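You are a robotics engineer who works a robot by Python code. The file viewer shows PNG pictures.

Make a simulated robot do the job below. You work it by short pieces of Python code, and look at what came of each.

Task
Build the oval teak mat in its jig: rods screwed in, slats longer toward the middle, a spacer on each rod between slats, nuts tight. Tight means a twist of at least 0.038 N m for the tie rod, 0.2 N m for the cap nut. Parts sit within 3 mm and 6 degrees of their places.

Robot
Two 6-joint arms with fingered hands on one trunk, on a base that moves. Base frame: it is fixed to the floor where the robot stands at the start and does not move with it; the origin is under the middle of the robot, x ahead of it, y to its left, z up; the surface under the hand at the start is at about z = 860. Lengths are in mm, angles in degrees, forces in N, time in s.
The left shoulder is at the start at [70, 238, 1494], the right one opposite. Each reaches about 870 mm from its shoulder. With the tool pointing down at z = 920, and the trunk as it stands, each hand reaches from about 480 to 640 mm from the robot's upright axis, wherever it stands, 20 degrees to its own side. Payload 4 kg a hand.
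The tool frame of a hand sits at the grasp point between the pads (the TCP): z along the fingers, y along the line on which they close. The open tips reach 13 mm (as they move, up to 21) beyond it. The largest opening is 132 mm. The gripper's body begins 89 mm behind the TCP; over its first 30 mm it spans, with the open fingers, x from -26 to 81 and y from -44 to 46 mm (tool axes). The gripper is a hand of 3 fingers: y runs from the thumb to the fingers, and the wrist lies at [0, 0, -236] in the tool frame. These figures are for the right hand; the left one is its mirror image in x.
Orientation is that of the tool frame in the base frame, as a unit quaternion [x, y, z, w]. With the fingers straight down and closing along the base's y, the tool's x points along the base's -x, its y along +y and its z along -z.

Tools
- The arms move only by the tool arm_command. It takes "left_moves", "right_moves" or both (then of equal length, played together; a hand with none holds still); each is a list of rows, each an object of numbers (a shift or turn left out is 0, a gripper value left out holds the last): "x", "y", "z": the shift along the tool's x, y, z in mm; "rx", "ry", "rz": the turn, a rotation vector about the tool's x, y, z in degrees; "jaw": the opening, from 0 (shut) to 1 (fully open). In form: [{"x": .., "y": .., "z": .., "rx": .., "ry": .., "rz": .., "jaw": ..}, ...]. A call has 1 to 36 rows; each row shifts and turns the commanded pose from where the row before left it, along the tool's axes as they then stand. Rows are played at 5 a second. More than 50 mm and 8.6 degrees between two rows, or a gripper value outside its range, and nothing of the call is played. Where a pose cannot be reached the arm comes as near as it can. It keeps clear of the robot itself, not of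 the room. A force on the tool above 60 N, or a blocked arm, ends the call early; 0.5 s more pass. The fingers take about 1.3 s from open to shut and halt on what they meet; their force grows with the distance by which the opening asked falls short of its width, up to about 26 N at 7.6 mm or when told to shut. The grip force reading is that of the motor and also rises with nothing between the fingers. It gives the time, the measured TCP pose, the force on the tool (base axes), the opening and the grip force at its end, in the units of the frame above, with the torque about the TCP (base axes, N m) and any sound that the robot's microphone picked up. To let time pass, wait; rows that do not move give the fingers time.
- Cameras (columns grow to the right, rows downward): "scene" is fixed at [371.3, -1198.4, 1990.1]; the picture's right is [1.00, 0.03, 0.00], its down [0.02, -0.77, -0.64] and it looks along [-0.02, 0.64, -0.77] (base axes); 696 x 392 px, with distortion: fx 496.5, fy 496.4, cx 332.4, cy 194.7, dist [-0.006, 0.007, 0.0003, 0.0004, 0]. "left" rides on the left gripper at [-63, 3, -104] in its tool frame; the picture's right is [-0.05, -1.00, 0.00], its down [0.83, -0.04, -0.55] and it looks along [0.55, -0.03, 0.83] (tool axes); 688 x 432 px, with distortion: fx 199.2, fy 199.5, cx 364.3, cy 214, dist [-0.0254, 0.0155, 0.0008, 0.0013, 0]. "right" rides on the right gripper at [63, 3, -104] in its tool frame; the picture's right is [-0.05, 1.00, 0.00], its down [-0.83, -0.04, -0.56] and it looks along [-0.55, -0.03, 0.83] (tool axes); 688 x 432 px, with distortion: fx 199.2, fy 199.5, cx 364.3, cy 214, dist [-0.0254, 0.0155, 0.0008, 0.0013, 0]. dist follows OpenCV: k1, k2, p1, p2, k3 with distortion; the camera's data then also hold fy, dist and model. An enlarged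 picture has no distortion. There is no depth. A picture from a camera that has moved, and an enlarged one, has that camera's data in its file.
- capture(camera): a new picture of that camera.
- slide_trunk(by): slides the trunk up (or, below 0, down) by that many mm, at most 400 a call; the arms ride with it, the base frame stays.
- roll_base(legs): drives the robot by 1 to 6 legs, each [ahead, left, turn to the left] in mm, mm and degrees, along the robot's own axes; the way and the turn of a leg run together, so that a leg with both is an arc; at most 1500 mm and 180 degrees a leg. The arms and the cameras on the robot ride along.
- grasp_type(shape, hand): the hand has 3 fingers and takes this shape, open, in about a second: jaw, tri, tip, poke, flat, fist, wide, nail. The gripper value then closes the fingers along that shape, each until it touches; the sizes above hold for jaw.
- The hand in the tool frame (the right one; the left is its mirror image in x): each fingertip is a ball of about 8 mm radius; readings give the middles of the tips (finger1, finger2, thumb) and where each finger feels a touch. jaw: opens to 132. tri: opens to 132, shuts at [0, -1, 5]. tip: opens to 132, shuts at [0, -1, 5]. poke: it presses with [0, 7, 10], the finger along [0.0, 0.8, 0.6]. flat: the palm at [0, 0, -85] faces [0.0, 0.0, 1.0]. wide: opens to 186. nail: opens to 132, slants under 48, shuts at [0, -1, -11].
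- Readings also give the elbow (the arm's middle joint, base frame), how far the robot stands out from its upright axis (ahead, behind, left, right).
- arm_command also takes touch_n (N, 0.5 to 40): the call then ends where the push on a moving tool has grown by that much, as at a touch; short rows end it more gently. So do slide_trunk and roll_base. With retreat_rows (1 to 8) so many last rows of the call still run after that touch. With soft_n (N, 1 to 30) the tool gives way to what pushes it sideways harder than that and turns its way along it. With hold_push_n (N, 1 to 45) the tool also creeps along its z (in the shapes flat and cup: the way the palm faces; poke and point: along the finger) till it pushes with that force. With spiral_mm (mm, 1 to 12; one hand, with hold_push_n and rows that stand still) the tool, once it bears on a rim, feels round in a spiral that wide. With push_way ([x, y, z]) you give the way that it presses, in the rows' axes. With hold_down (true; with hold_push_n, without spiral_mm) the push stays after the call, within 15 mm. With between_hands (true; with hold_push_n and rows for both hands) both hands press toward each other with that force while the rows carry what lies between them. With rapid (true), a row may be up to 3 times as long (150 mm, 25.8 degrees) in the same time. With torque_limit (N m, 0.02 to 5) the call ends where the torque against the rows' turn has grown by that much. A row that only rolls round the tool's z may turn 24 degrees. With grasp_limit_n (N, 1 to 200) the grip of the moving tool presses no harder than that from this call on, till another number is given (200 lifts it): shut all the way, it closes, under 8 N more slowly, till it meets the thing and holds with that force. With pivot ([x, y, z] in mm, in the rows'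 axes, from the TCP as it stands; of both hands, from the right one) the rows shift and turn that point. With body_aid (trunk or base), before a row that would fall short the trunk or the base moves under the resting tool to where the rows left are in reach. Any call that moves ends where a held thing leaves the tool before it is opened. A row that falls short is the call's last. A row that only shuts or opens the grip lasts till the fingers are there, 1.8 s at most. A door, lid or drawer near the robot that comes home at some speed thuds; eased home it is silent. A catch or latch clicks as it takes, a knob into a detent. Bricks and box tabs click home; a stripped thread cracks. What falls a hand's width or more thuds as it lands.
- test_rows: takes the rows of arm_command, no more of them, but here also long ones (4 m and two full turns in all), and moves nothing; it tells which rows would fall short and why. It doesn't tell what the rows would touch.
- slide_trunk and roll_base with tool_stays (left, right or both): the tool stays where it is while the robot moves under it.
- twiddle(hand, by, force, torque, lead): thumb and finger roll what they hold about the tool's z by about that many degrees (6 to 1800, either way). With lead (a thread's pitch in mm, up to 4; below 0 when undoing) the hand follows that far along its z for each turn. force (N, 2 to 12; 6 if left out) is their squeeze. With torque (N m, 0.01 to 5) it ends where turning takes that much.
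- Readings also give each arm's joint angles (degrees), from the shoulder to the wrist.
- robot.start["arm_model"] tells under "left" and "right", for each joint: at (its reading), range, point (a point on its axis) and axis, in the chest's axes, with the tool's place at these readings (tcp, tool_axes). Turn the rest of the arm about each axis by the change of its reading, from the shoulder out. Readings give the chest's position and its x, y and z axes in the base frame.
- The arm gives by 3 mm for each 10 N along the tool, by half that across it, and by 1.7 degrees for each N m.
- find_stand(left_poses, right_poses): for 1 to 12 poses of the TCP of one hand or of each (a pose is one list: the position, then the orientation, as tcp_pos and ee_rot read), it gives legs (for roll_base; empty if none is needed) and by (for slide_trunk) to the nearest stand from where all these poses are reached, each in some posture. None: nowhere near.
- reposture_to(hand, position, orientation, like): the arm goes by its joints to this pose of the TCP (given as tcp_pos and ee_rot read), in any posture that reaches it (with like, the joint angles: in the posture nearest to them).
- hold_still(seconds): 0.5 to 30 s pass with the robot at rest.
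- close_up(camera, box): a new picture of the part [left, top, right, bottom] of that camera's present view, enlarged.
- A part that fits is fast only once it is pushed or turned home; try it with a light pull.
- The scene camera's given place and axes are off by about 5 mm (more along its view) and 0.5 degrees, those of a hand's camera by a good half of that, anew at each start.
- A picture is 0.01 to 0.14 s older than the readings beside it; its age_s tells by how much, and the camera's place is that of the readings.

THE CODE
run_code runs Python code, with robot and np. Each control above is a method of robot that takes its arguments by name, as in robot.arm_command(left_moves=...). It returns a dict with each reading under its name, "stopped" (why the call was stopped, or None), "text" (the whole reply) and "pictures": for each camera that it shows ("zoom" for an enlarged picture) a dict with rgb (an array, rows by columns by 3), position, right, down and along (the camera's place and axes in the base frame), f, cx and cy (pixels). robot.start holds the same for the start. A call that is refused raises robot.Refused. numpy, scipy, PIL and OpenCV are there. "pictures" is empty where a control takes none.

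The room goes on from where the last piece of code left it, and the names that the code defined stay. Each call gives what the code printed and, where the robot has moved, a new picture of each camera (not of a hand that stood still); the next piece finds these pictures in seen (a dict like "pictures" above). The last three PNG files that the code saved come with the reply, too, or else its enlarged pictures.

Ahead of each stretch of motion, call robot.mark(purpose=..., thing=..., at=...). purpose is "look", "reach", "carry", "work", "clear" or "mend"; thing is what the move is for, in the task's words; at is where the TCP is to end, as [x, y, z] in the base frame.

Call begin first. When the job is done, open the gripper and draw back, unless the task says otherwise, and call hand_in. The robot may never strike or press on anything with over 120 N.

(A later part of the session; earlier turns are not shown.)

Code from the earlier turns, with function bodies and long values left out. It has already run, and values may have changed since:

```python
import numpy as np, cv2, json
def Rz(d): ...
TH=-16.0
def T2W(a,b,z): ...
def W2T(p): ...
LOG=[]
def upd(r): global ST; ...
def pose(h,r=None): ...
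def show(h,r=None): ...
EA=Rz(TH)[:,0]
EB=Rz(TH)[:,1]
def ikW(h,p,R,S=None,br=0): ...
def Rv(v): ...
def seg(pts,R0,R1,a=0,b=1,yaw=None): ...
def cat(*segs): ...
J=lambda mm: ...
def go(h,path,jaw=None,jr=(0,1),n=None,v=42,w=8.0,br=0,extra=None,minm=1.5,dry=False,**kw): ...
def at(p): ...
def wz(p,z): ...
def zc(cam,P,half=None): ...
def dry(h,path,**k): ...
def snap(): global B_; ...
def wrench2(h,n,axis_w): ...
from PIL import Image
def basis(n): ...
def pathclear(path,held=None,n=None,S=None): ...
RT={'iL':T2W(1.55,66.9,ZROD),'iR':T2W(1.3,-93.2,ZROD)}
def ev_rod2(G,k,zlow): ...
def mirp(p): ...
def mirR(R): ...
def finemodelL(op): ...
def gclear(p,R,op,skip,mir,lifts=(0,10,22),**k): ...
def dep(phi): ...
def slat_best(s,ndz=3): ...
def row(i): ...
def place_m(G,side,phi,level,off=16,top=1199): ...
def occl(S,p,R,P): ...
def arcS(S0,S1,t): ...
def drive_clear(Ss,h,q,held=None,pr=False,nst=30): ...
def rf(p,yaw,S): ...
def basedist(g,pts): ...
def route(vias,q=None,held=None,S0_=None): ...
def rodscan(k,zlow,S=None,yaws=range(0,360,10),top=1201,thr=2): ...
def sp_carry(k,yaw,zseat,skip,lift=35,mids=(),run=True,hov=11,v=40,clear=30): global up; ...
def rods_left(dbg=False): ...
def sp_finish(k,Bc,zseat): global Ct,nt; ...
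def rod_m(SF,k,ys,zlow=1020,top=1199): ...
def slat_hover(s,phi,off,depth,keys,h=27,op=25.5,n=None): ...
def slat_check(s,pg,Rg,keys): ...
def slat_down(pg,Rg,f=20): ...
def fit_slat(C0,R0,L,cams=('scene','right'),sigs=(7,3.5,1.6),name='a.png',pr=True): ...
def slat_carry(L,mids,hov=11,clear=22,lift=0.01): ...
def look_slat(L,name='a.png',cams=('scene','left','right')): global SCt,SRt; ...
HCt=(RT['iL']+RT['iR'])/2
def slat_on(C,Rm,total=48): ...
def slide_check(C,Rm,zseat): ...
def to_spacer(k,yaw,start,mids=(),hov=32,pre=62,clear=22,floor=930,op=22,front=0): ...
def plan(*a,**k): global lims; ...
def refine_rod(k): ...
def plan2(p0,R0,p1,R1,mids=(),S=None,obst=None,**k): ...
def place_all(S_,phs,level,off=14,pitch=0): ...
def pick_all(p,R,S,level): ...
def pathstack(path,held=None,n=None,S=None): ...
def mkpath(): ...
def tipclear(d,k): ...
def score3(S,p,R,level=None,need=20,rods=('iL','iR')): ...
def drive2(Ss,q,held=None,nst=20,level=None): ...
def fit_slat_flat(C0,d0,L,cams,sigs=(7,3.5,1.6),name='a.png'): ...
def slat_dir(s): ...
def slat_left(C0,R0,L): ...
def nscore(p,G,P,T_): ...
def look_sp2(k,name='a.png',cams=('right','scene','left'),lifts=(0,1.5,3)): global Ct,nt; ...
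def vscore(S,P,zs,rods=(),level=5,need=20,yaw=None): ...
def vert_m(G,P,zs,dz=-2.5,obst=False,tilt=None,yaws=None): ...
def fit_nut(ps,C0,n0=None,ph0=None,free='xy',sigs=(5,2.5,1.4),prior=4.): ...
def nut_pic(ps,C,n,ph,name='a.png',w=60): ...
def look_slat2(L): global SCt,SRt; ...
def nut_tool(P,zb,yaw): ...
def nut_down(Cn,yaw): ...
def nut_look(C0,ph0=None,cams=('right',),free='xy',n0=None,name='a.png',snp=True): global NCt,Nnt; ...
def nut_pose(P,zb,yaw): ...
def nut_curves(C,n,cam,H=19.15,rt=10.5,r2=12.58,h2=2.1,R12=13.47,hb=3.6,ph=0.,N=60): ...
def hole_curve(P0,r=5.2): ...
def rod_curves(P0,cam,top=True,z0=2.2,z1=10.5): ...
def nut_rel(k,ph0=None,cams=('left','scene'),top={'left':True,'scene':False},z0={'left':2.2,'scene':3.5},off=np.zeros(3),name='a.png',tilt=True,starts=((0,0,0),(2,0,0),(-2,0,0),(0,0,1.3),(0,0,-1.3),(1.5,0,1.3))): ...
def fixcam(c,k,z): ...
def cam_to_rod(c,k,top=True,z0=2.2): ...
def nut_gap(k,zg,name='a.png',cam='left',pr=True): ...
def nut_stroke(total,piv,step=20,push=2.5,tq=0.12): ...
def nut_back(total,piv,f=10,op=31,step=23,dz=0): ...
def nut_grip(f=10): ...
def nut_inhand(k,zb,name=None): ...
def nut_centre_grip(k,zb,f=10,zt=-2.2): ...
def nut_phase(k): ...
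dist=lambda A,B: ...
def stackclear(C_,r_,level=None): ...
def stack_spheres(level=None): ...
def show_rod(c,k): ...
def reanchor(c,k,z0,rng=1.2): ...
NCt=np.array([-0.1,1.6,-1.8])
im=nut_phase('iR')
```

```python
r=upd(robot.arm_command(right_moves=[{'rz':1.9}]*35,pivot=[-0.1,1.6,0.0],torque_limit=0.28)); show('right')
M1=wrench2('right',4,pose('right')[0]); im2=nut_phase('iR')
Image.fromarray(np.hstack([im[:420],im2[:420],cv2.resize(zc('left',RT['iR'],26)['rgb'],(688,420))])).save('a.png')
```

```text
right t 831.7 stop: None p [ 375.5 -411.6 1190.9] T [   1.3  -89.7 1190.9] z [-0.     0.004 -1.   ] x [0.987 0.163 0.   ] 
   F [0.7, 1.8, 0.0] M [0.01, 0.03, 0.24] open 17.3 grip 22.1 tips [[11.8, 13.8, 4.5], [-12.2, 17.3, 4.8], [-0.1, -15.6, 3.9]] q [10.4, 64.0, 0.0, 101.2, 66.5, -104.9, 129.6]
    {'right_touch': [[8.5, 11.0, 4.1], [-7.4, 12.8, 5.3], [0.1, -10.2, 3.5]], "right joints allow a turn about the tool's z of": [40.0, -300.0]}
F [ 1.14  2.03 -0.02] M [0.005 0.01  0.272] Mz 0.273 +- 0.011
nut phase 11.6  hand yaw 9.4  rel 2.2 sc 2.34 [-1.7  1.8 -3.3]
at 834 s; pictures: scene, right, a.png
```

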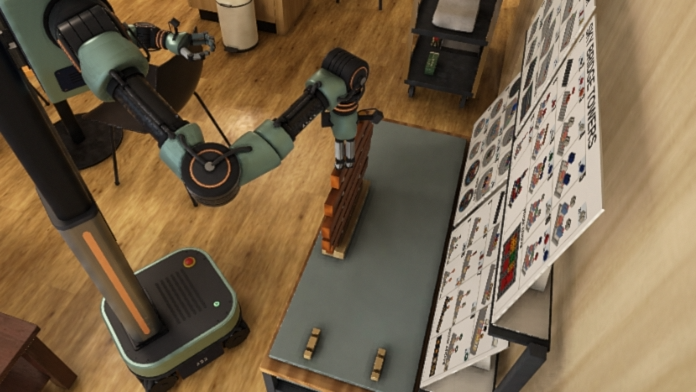

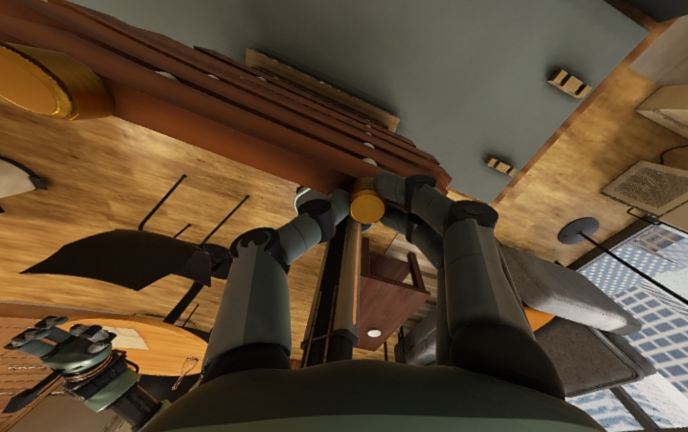

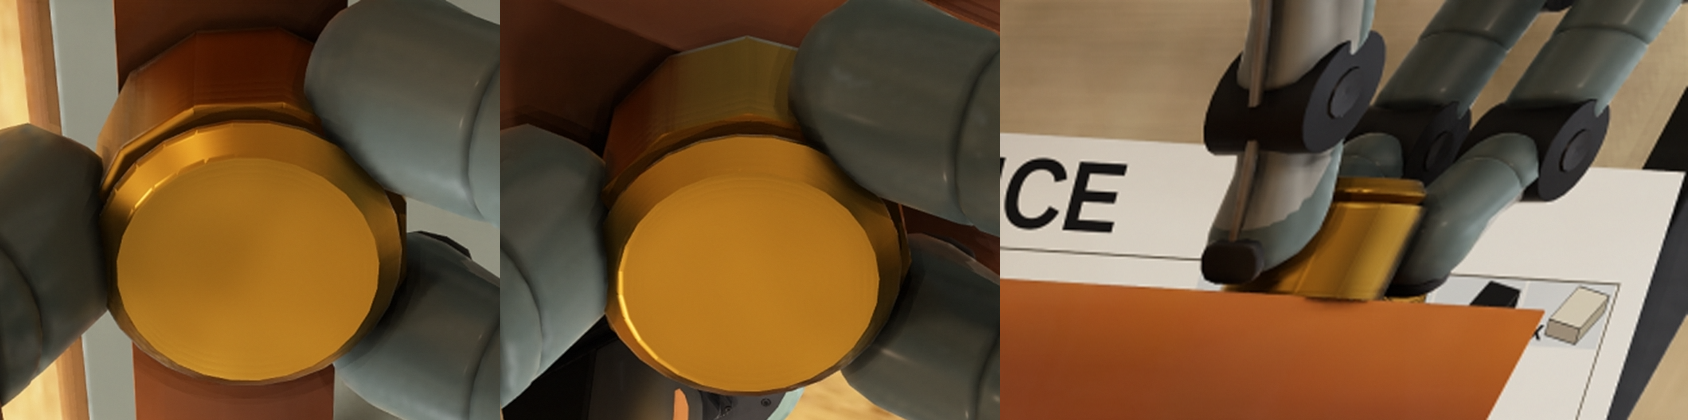

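```python
for l in LOG:
    ks=[k for k in l if 'sound' in k.lower() or 'heard' in k.lower() or 'micro' in k.lower()]
    if ks or any(w in l.get('text','').lower() for w in('crack','thud','click','sound')): print(l['clock'],{k:l[k] for k in ks},[s for s in l['text'].split('\n') if any(w in s.lower() for w in('crack','thud','click','sound'))])
p0,R0=pose('right'); pa=p0+[0,0,36]; d_=-EA*0.95-EB*0.3
for lean in(15,25):
    for P_ in(T2W(-150,-110,1215),T2W(-170,-130,1200)):
        R1=Rv(np.cross([0,0,1.],d_/np.linalg.norm(d_))*lean)@R0; print(lean,W2T(P_).round(),ikW('right',P_,R1)[0].round(),ikW('right',P_,R1)[1].round(1))
```

```text
15 [-150. -110. 1215.] [ -18.  104.  145.   67.  -70. -176.] -99.0
15 [-170. -130. 1200.] [ -24.  104.  149.   60.  -70. -170.] -99.0
25 [-150. -110. 1215.] [ -22.  100.  151.   50.  -78. -168.] -99.0
25 [-170. -130. 1200.] [ -30.  100.  155.   42.  -79. -162.] -99.0
at 834 s; pictures: none, as the robot has not moved
```

```python
cands=[]
for a_ in(-150,-180):
    for b_ in range(-120,61,30):
        for z_ in(1170,1200,1230):
            for lean in(10,20,30):
                for ld in(180,210,240,270):
                    dd=Rz(TH+ld)@np.array([1.,0,0]); R1=Rv(np.cross([0,0,1.],dd)*lean)@R0; q_,m_=ikW('right',T2W(a_,b_,z_),R1)
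                    if m_>9 and abs(q_[5]-130)<45: cands.append((np.hypot(b_+90,z_-1228)+lean*2-m_*3,a_,b_,z_,lean,ld,m_,q_,R1))
cands.sort(key=lambda c:c[0])
for c in cands[:5]: print(np.round(c[:7],1),c[7].round())
c=cands[0]; Pe,Re=T2W(*c[1:4]),c[8]
path=cat(seg([p0,pa],R0,R0),plan2(pa,R0,Pe,Re,[],clear=25)); ps=pathclear(path); pathstack(path); dry('right',path)
```

```text
[  52.  -150.   -30.  1230.    10.   240.     9.3] [   6.   61.  134.   67. -106.  159.]
[  52.1 -150.   -30.  1200.    10.   240.    11.4] [   2.   58.  133.   61. -104.  156.]
[  58.7 -180.   -30.  1200.    10.   270.     9.2] [ -1.  62. 135.  68. -99. 160.]
[  64.9 -150.   -30.  1170.    10.   240.    12.8] [  -2.   54.  131.   55. -102.  153.]
[  71.2 -150.   -30.  1170.    10.   270.    10.8] [ -3.  60. 128.  65. -95. 153.]
   plan len 168 rot 10 floor 99.0 back 280 obst 28.7 zmax 1243 m 6.0 cost 4.0
right 7 rows; min margin 6.1 at 1 [  14.   66.  103.   70. -109.  132.] max joint step 8.0 end [   6.   61.  134.   67. -106.  159.]
rod clear [ -1.  27.  52.  64.  90. 112. 123.]
tcp [[1, -90, 1207], [-41, -71, 1243], [-113, -43, 1234], [-150, -30, 1230]]
stack clear [ 16.  43.  60.  73.  92. 111. 120.]
every row is in reach
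at 834 s; pictures: scene
```

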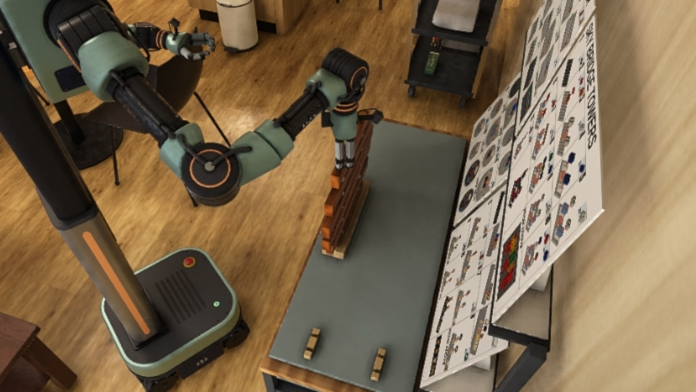

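```python
robot.mark(purpose='clear',thing='cap nut',at=at(Pe))
r=upd(robot.arm_command(right_moves=[{'jaw':J(35)}])); show('right')
p0,R0=pose('right'); pa=p0+[0,0,38]; path=cat(seg([p0,pa],R0,R0),plan2(pa,R0,Pe,Re,[],clear=25))
r=go('right',path,jaw=(35,60),jr=(0.45,1),v=27)
snap()
a=cv2.resize(zc('left',wz(HCt,1040),112)['rgb'],(1032,648)); b=cv2.resize(zc('scene',wz(HCt,1030),150)['rgb'],(1032,581))
Image.fromarray(np.vstack([a,b])).save('a.png')
```

```text
right t 835.0 stop: None p [ 375.7 -412.9 1192. ] T [   1.8  -90.9 1192. ] z [-0.     0.004 -1.   ] x [0.988 0.154 0.   ] 
   F [0.0, 0.1, -0.6] M [-0.03, -0.01, -0.02] open 34.7 grip 0.0 tips [[11.8, 25.4, 5.5], [-12.6, 24.9, 5.2], [0.4, -25.8, 3.6]] q [10.9, 63.6, 0.0, 100.9, 66.1, -105.3, 129.9]
    {'left_mean force': [0.06, -0.09, -0.03], 'right_mean force': [0.46, 0.85, -0.61], "right joints allow a turn about the tool's z of": [40.0, -300.0]}
   plan len 165 rot 10 floor 99.0 back 279 obst 27.4 zmax 1239 m 6.3 cost 3.9
right 10 rows; min margin 6.3 at 2 [  14.   67.  104.   71. -109.  134.] max joint step 5.2 end [   6.   61.  134.   67. -106.  159.]
right t 837.4 stop: None p [ 245.7 -313.5 1228.2] T [-150.5  -31.2 1228.2] z [ 0.118  0.123 -0.985] x [0.979 0.152 0.136] 
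   F [0.3, -0.5, -0.5] M [0.01, 0.0, 0.0] open 58.9 grip 0.0 tips [[12.1, 37.0, 4.8], [-12.1, 37.4, 5.2], [-0.5, -38.7, 4.6]] q [7.5, 58.7, 0.0, 133.6, 65.8, -108.3, 158.4]
    {"right joints allow a turn about the tool's z of": [10.0, -330.0]}
   err [-0.5 -1.2 -1.8] [-0.16  0.36 -0.07]
at 837 s; pictures: scene, right, a.png
```

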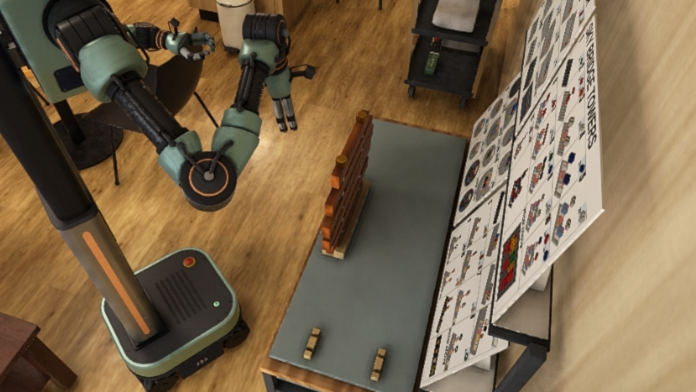

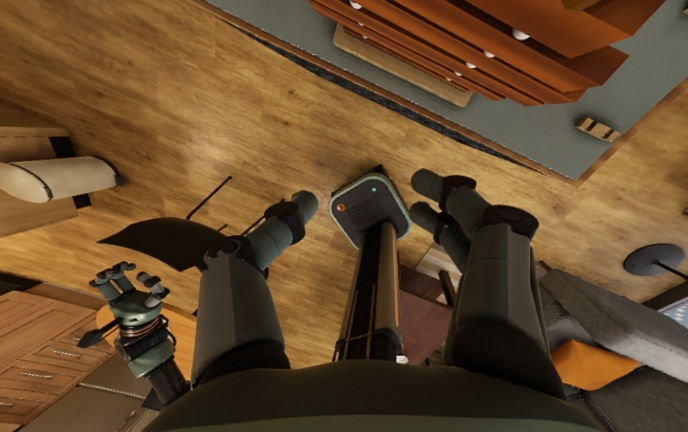

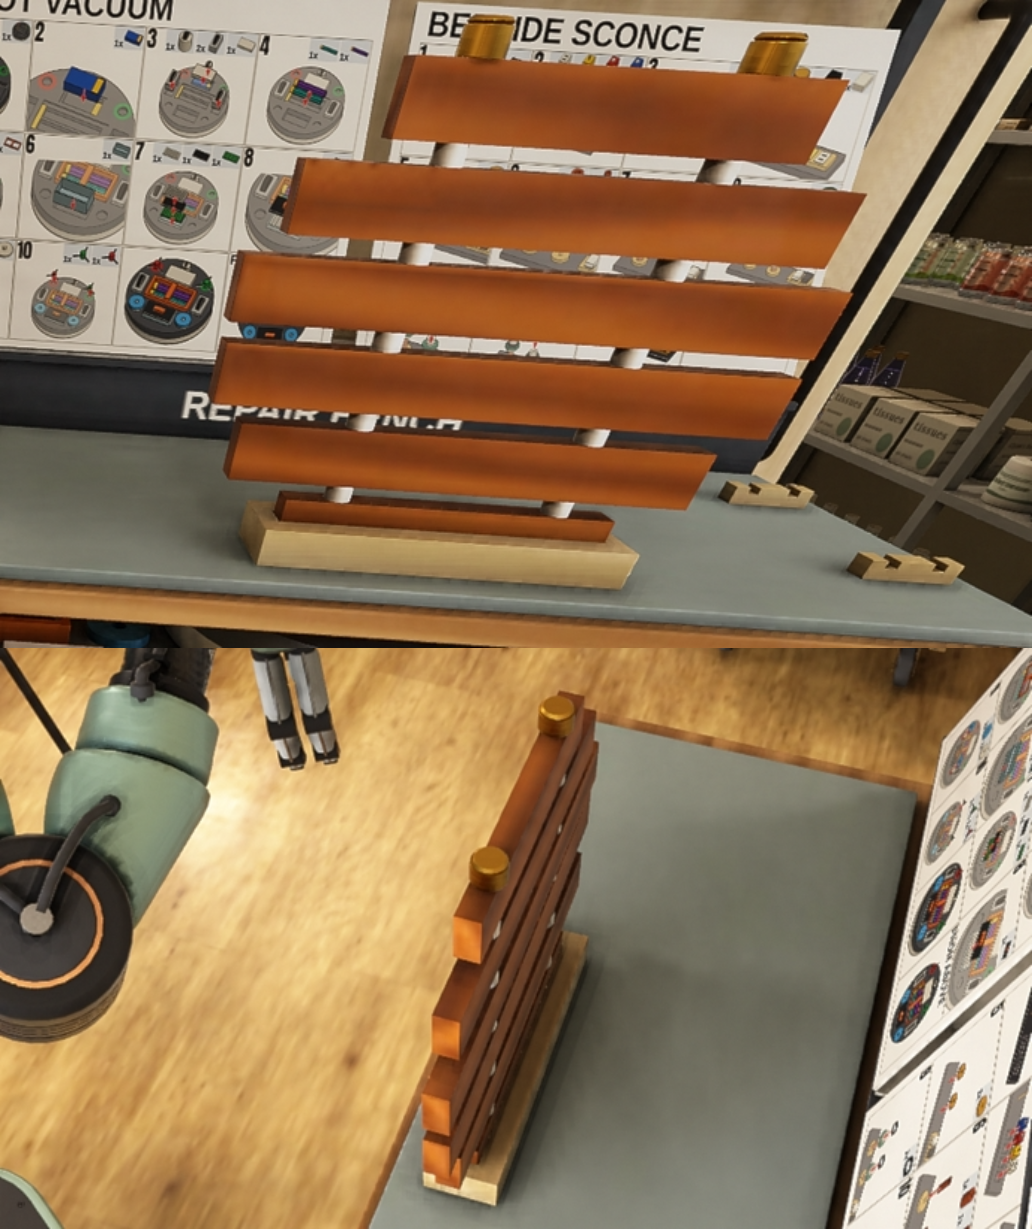

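```python
from PIL import Image
outs=[]
for cam in ["scene","left","right"]:
    r=robot.capture(camera=cam)
    p=r["pictures"][cam]
    im=Image.fromarray(p["rgb"].astype("uint8"))
    im=im.resize((im.width*2,im.height*2),Image.LANCZOS)
    im.save(f"final_{cam}.png")
print(r["text"][:1500])
```

```text
taken
at 837 s; pictures: final_scene.png, final_left.png, final_right.png
```

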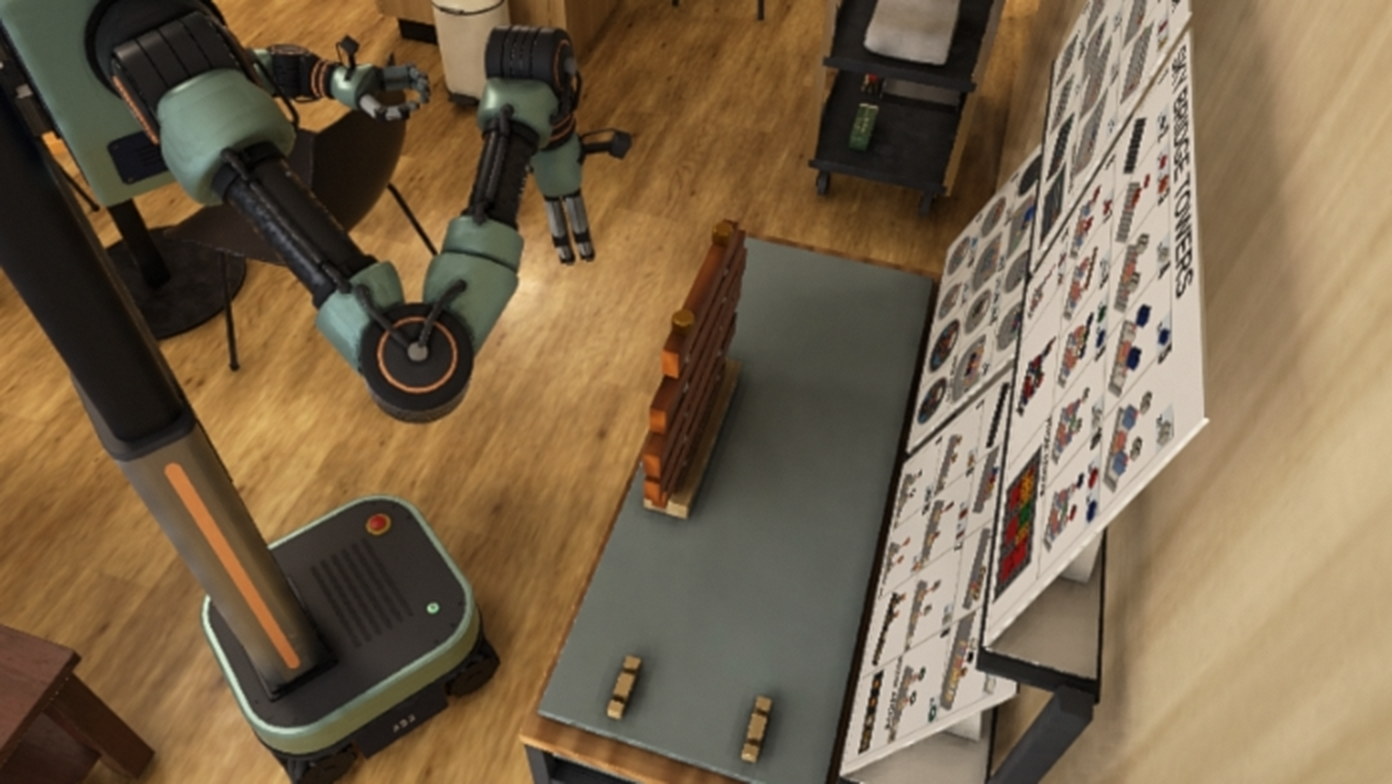

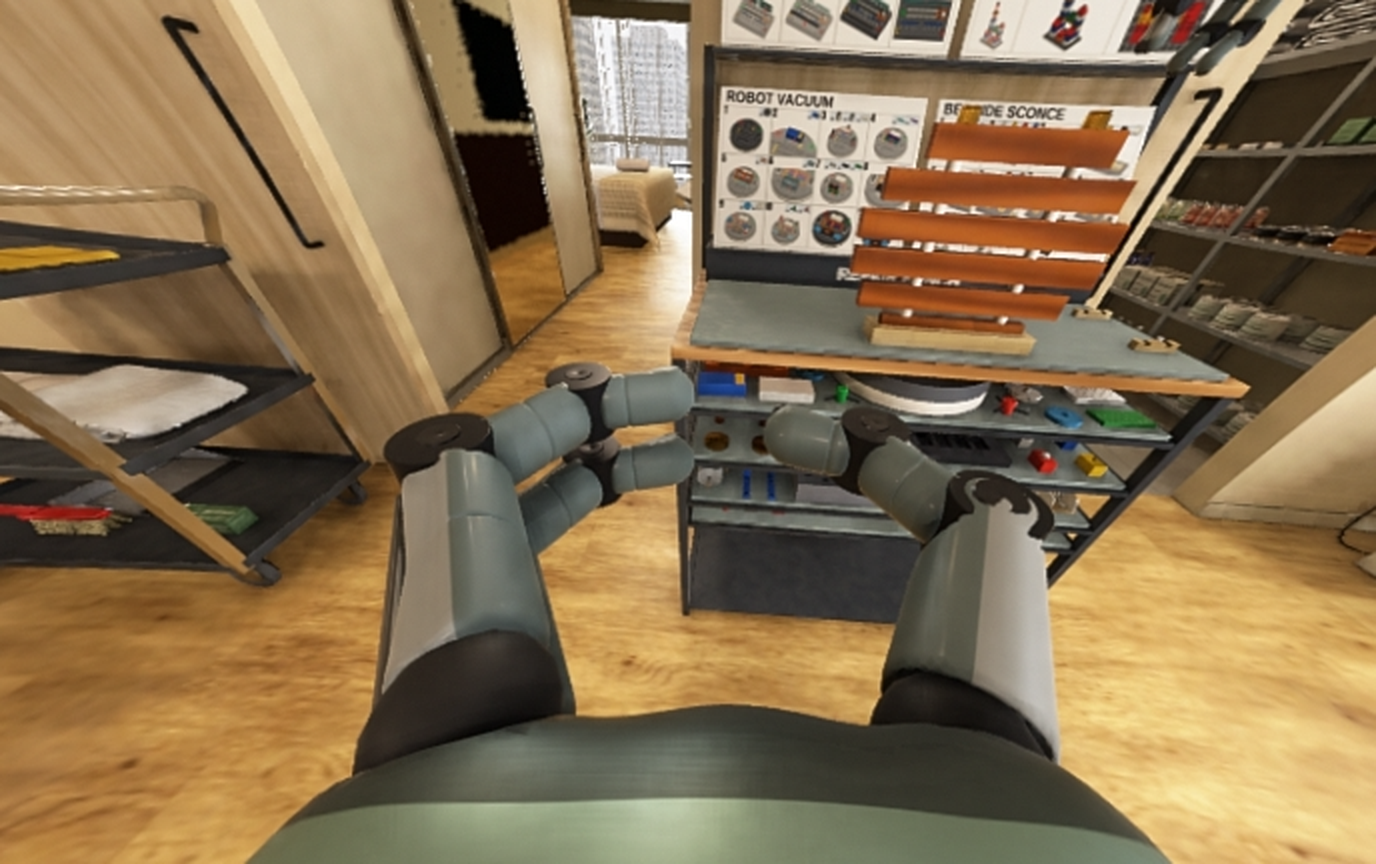

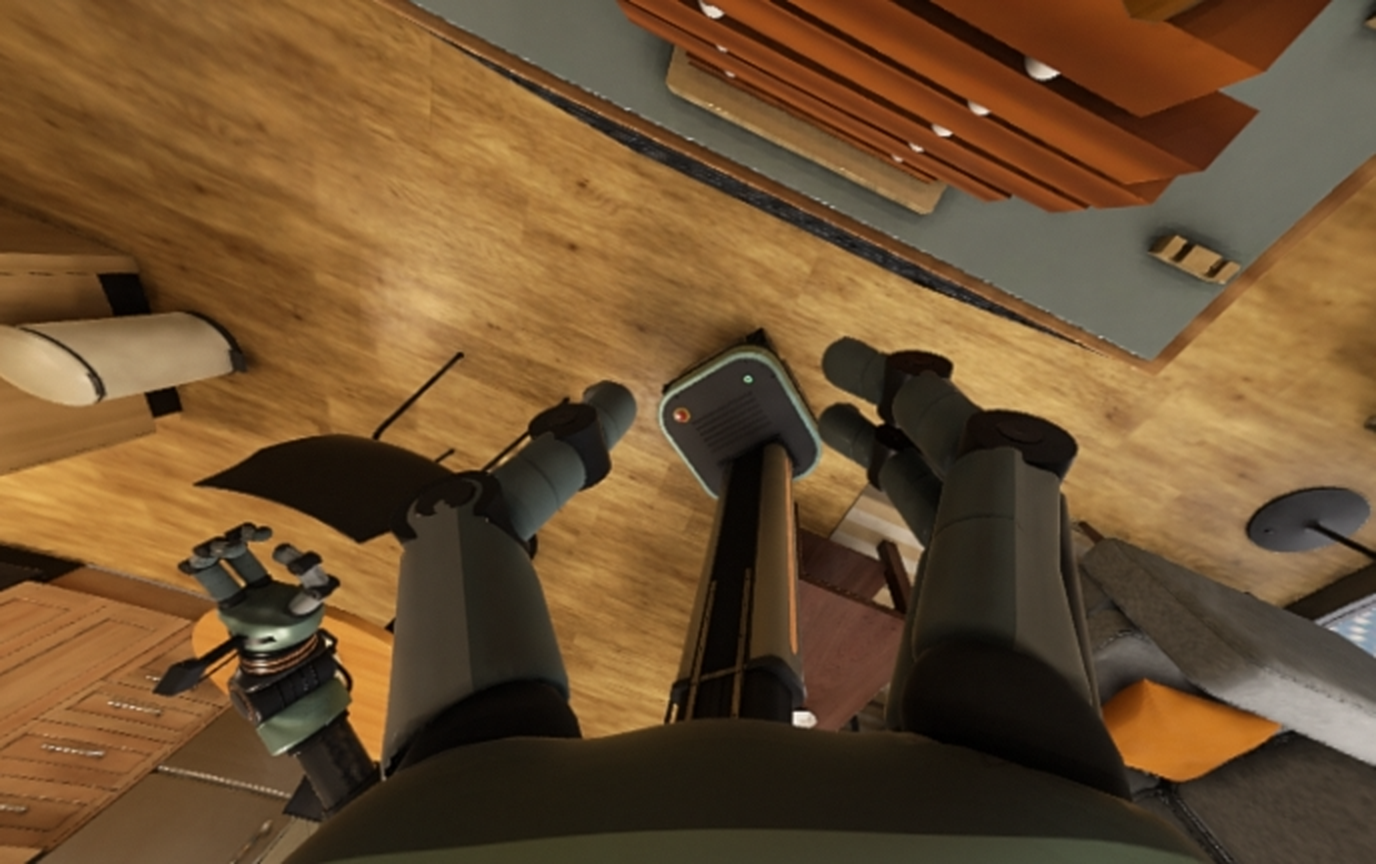

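Request:
hand_in()

```text
Handed in.
```

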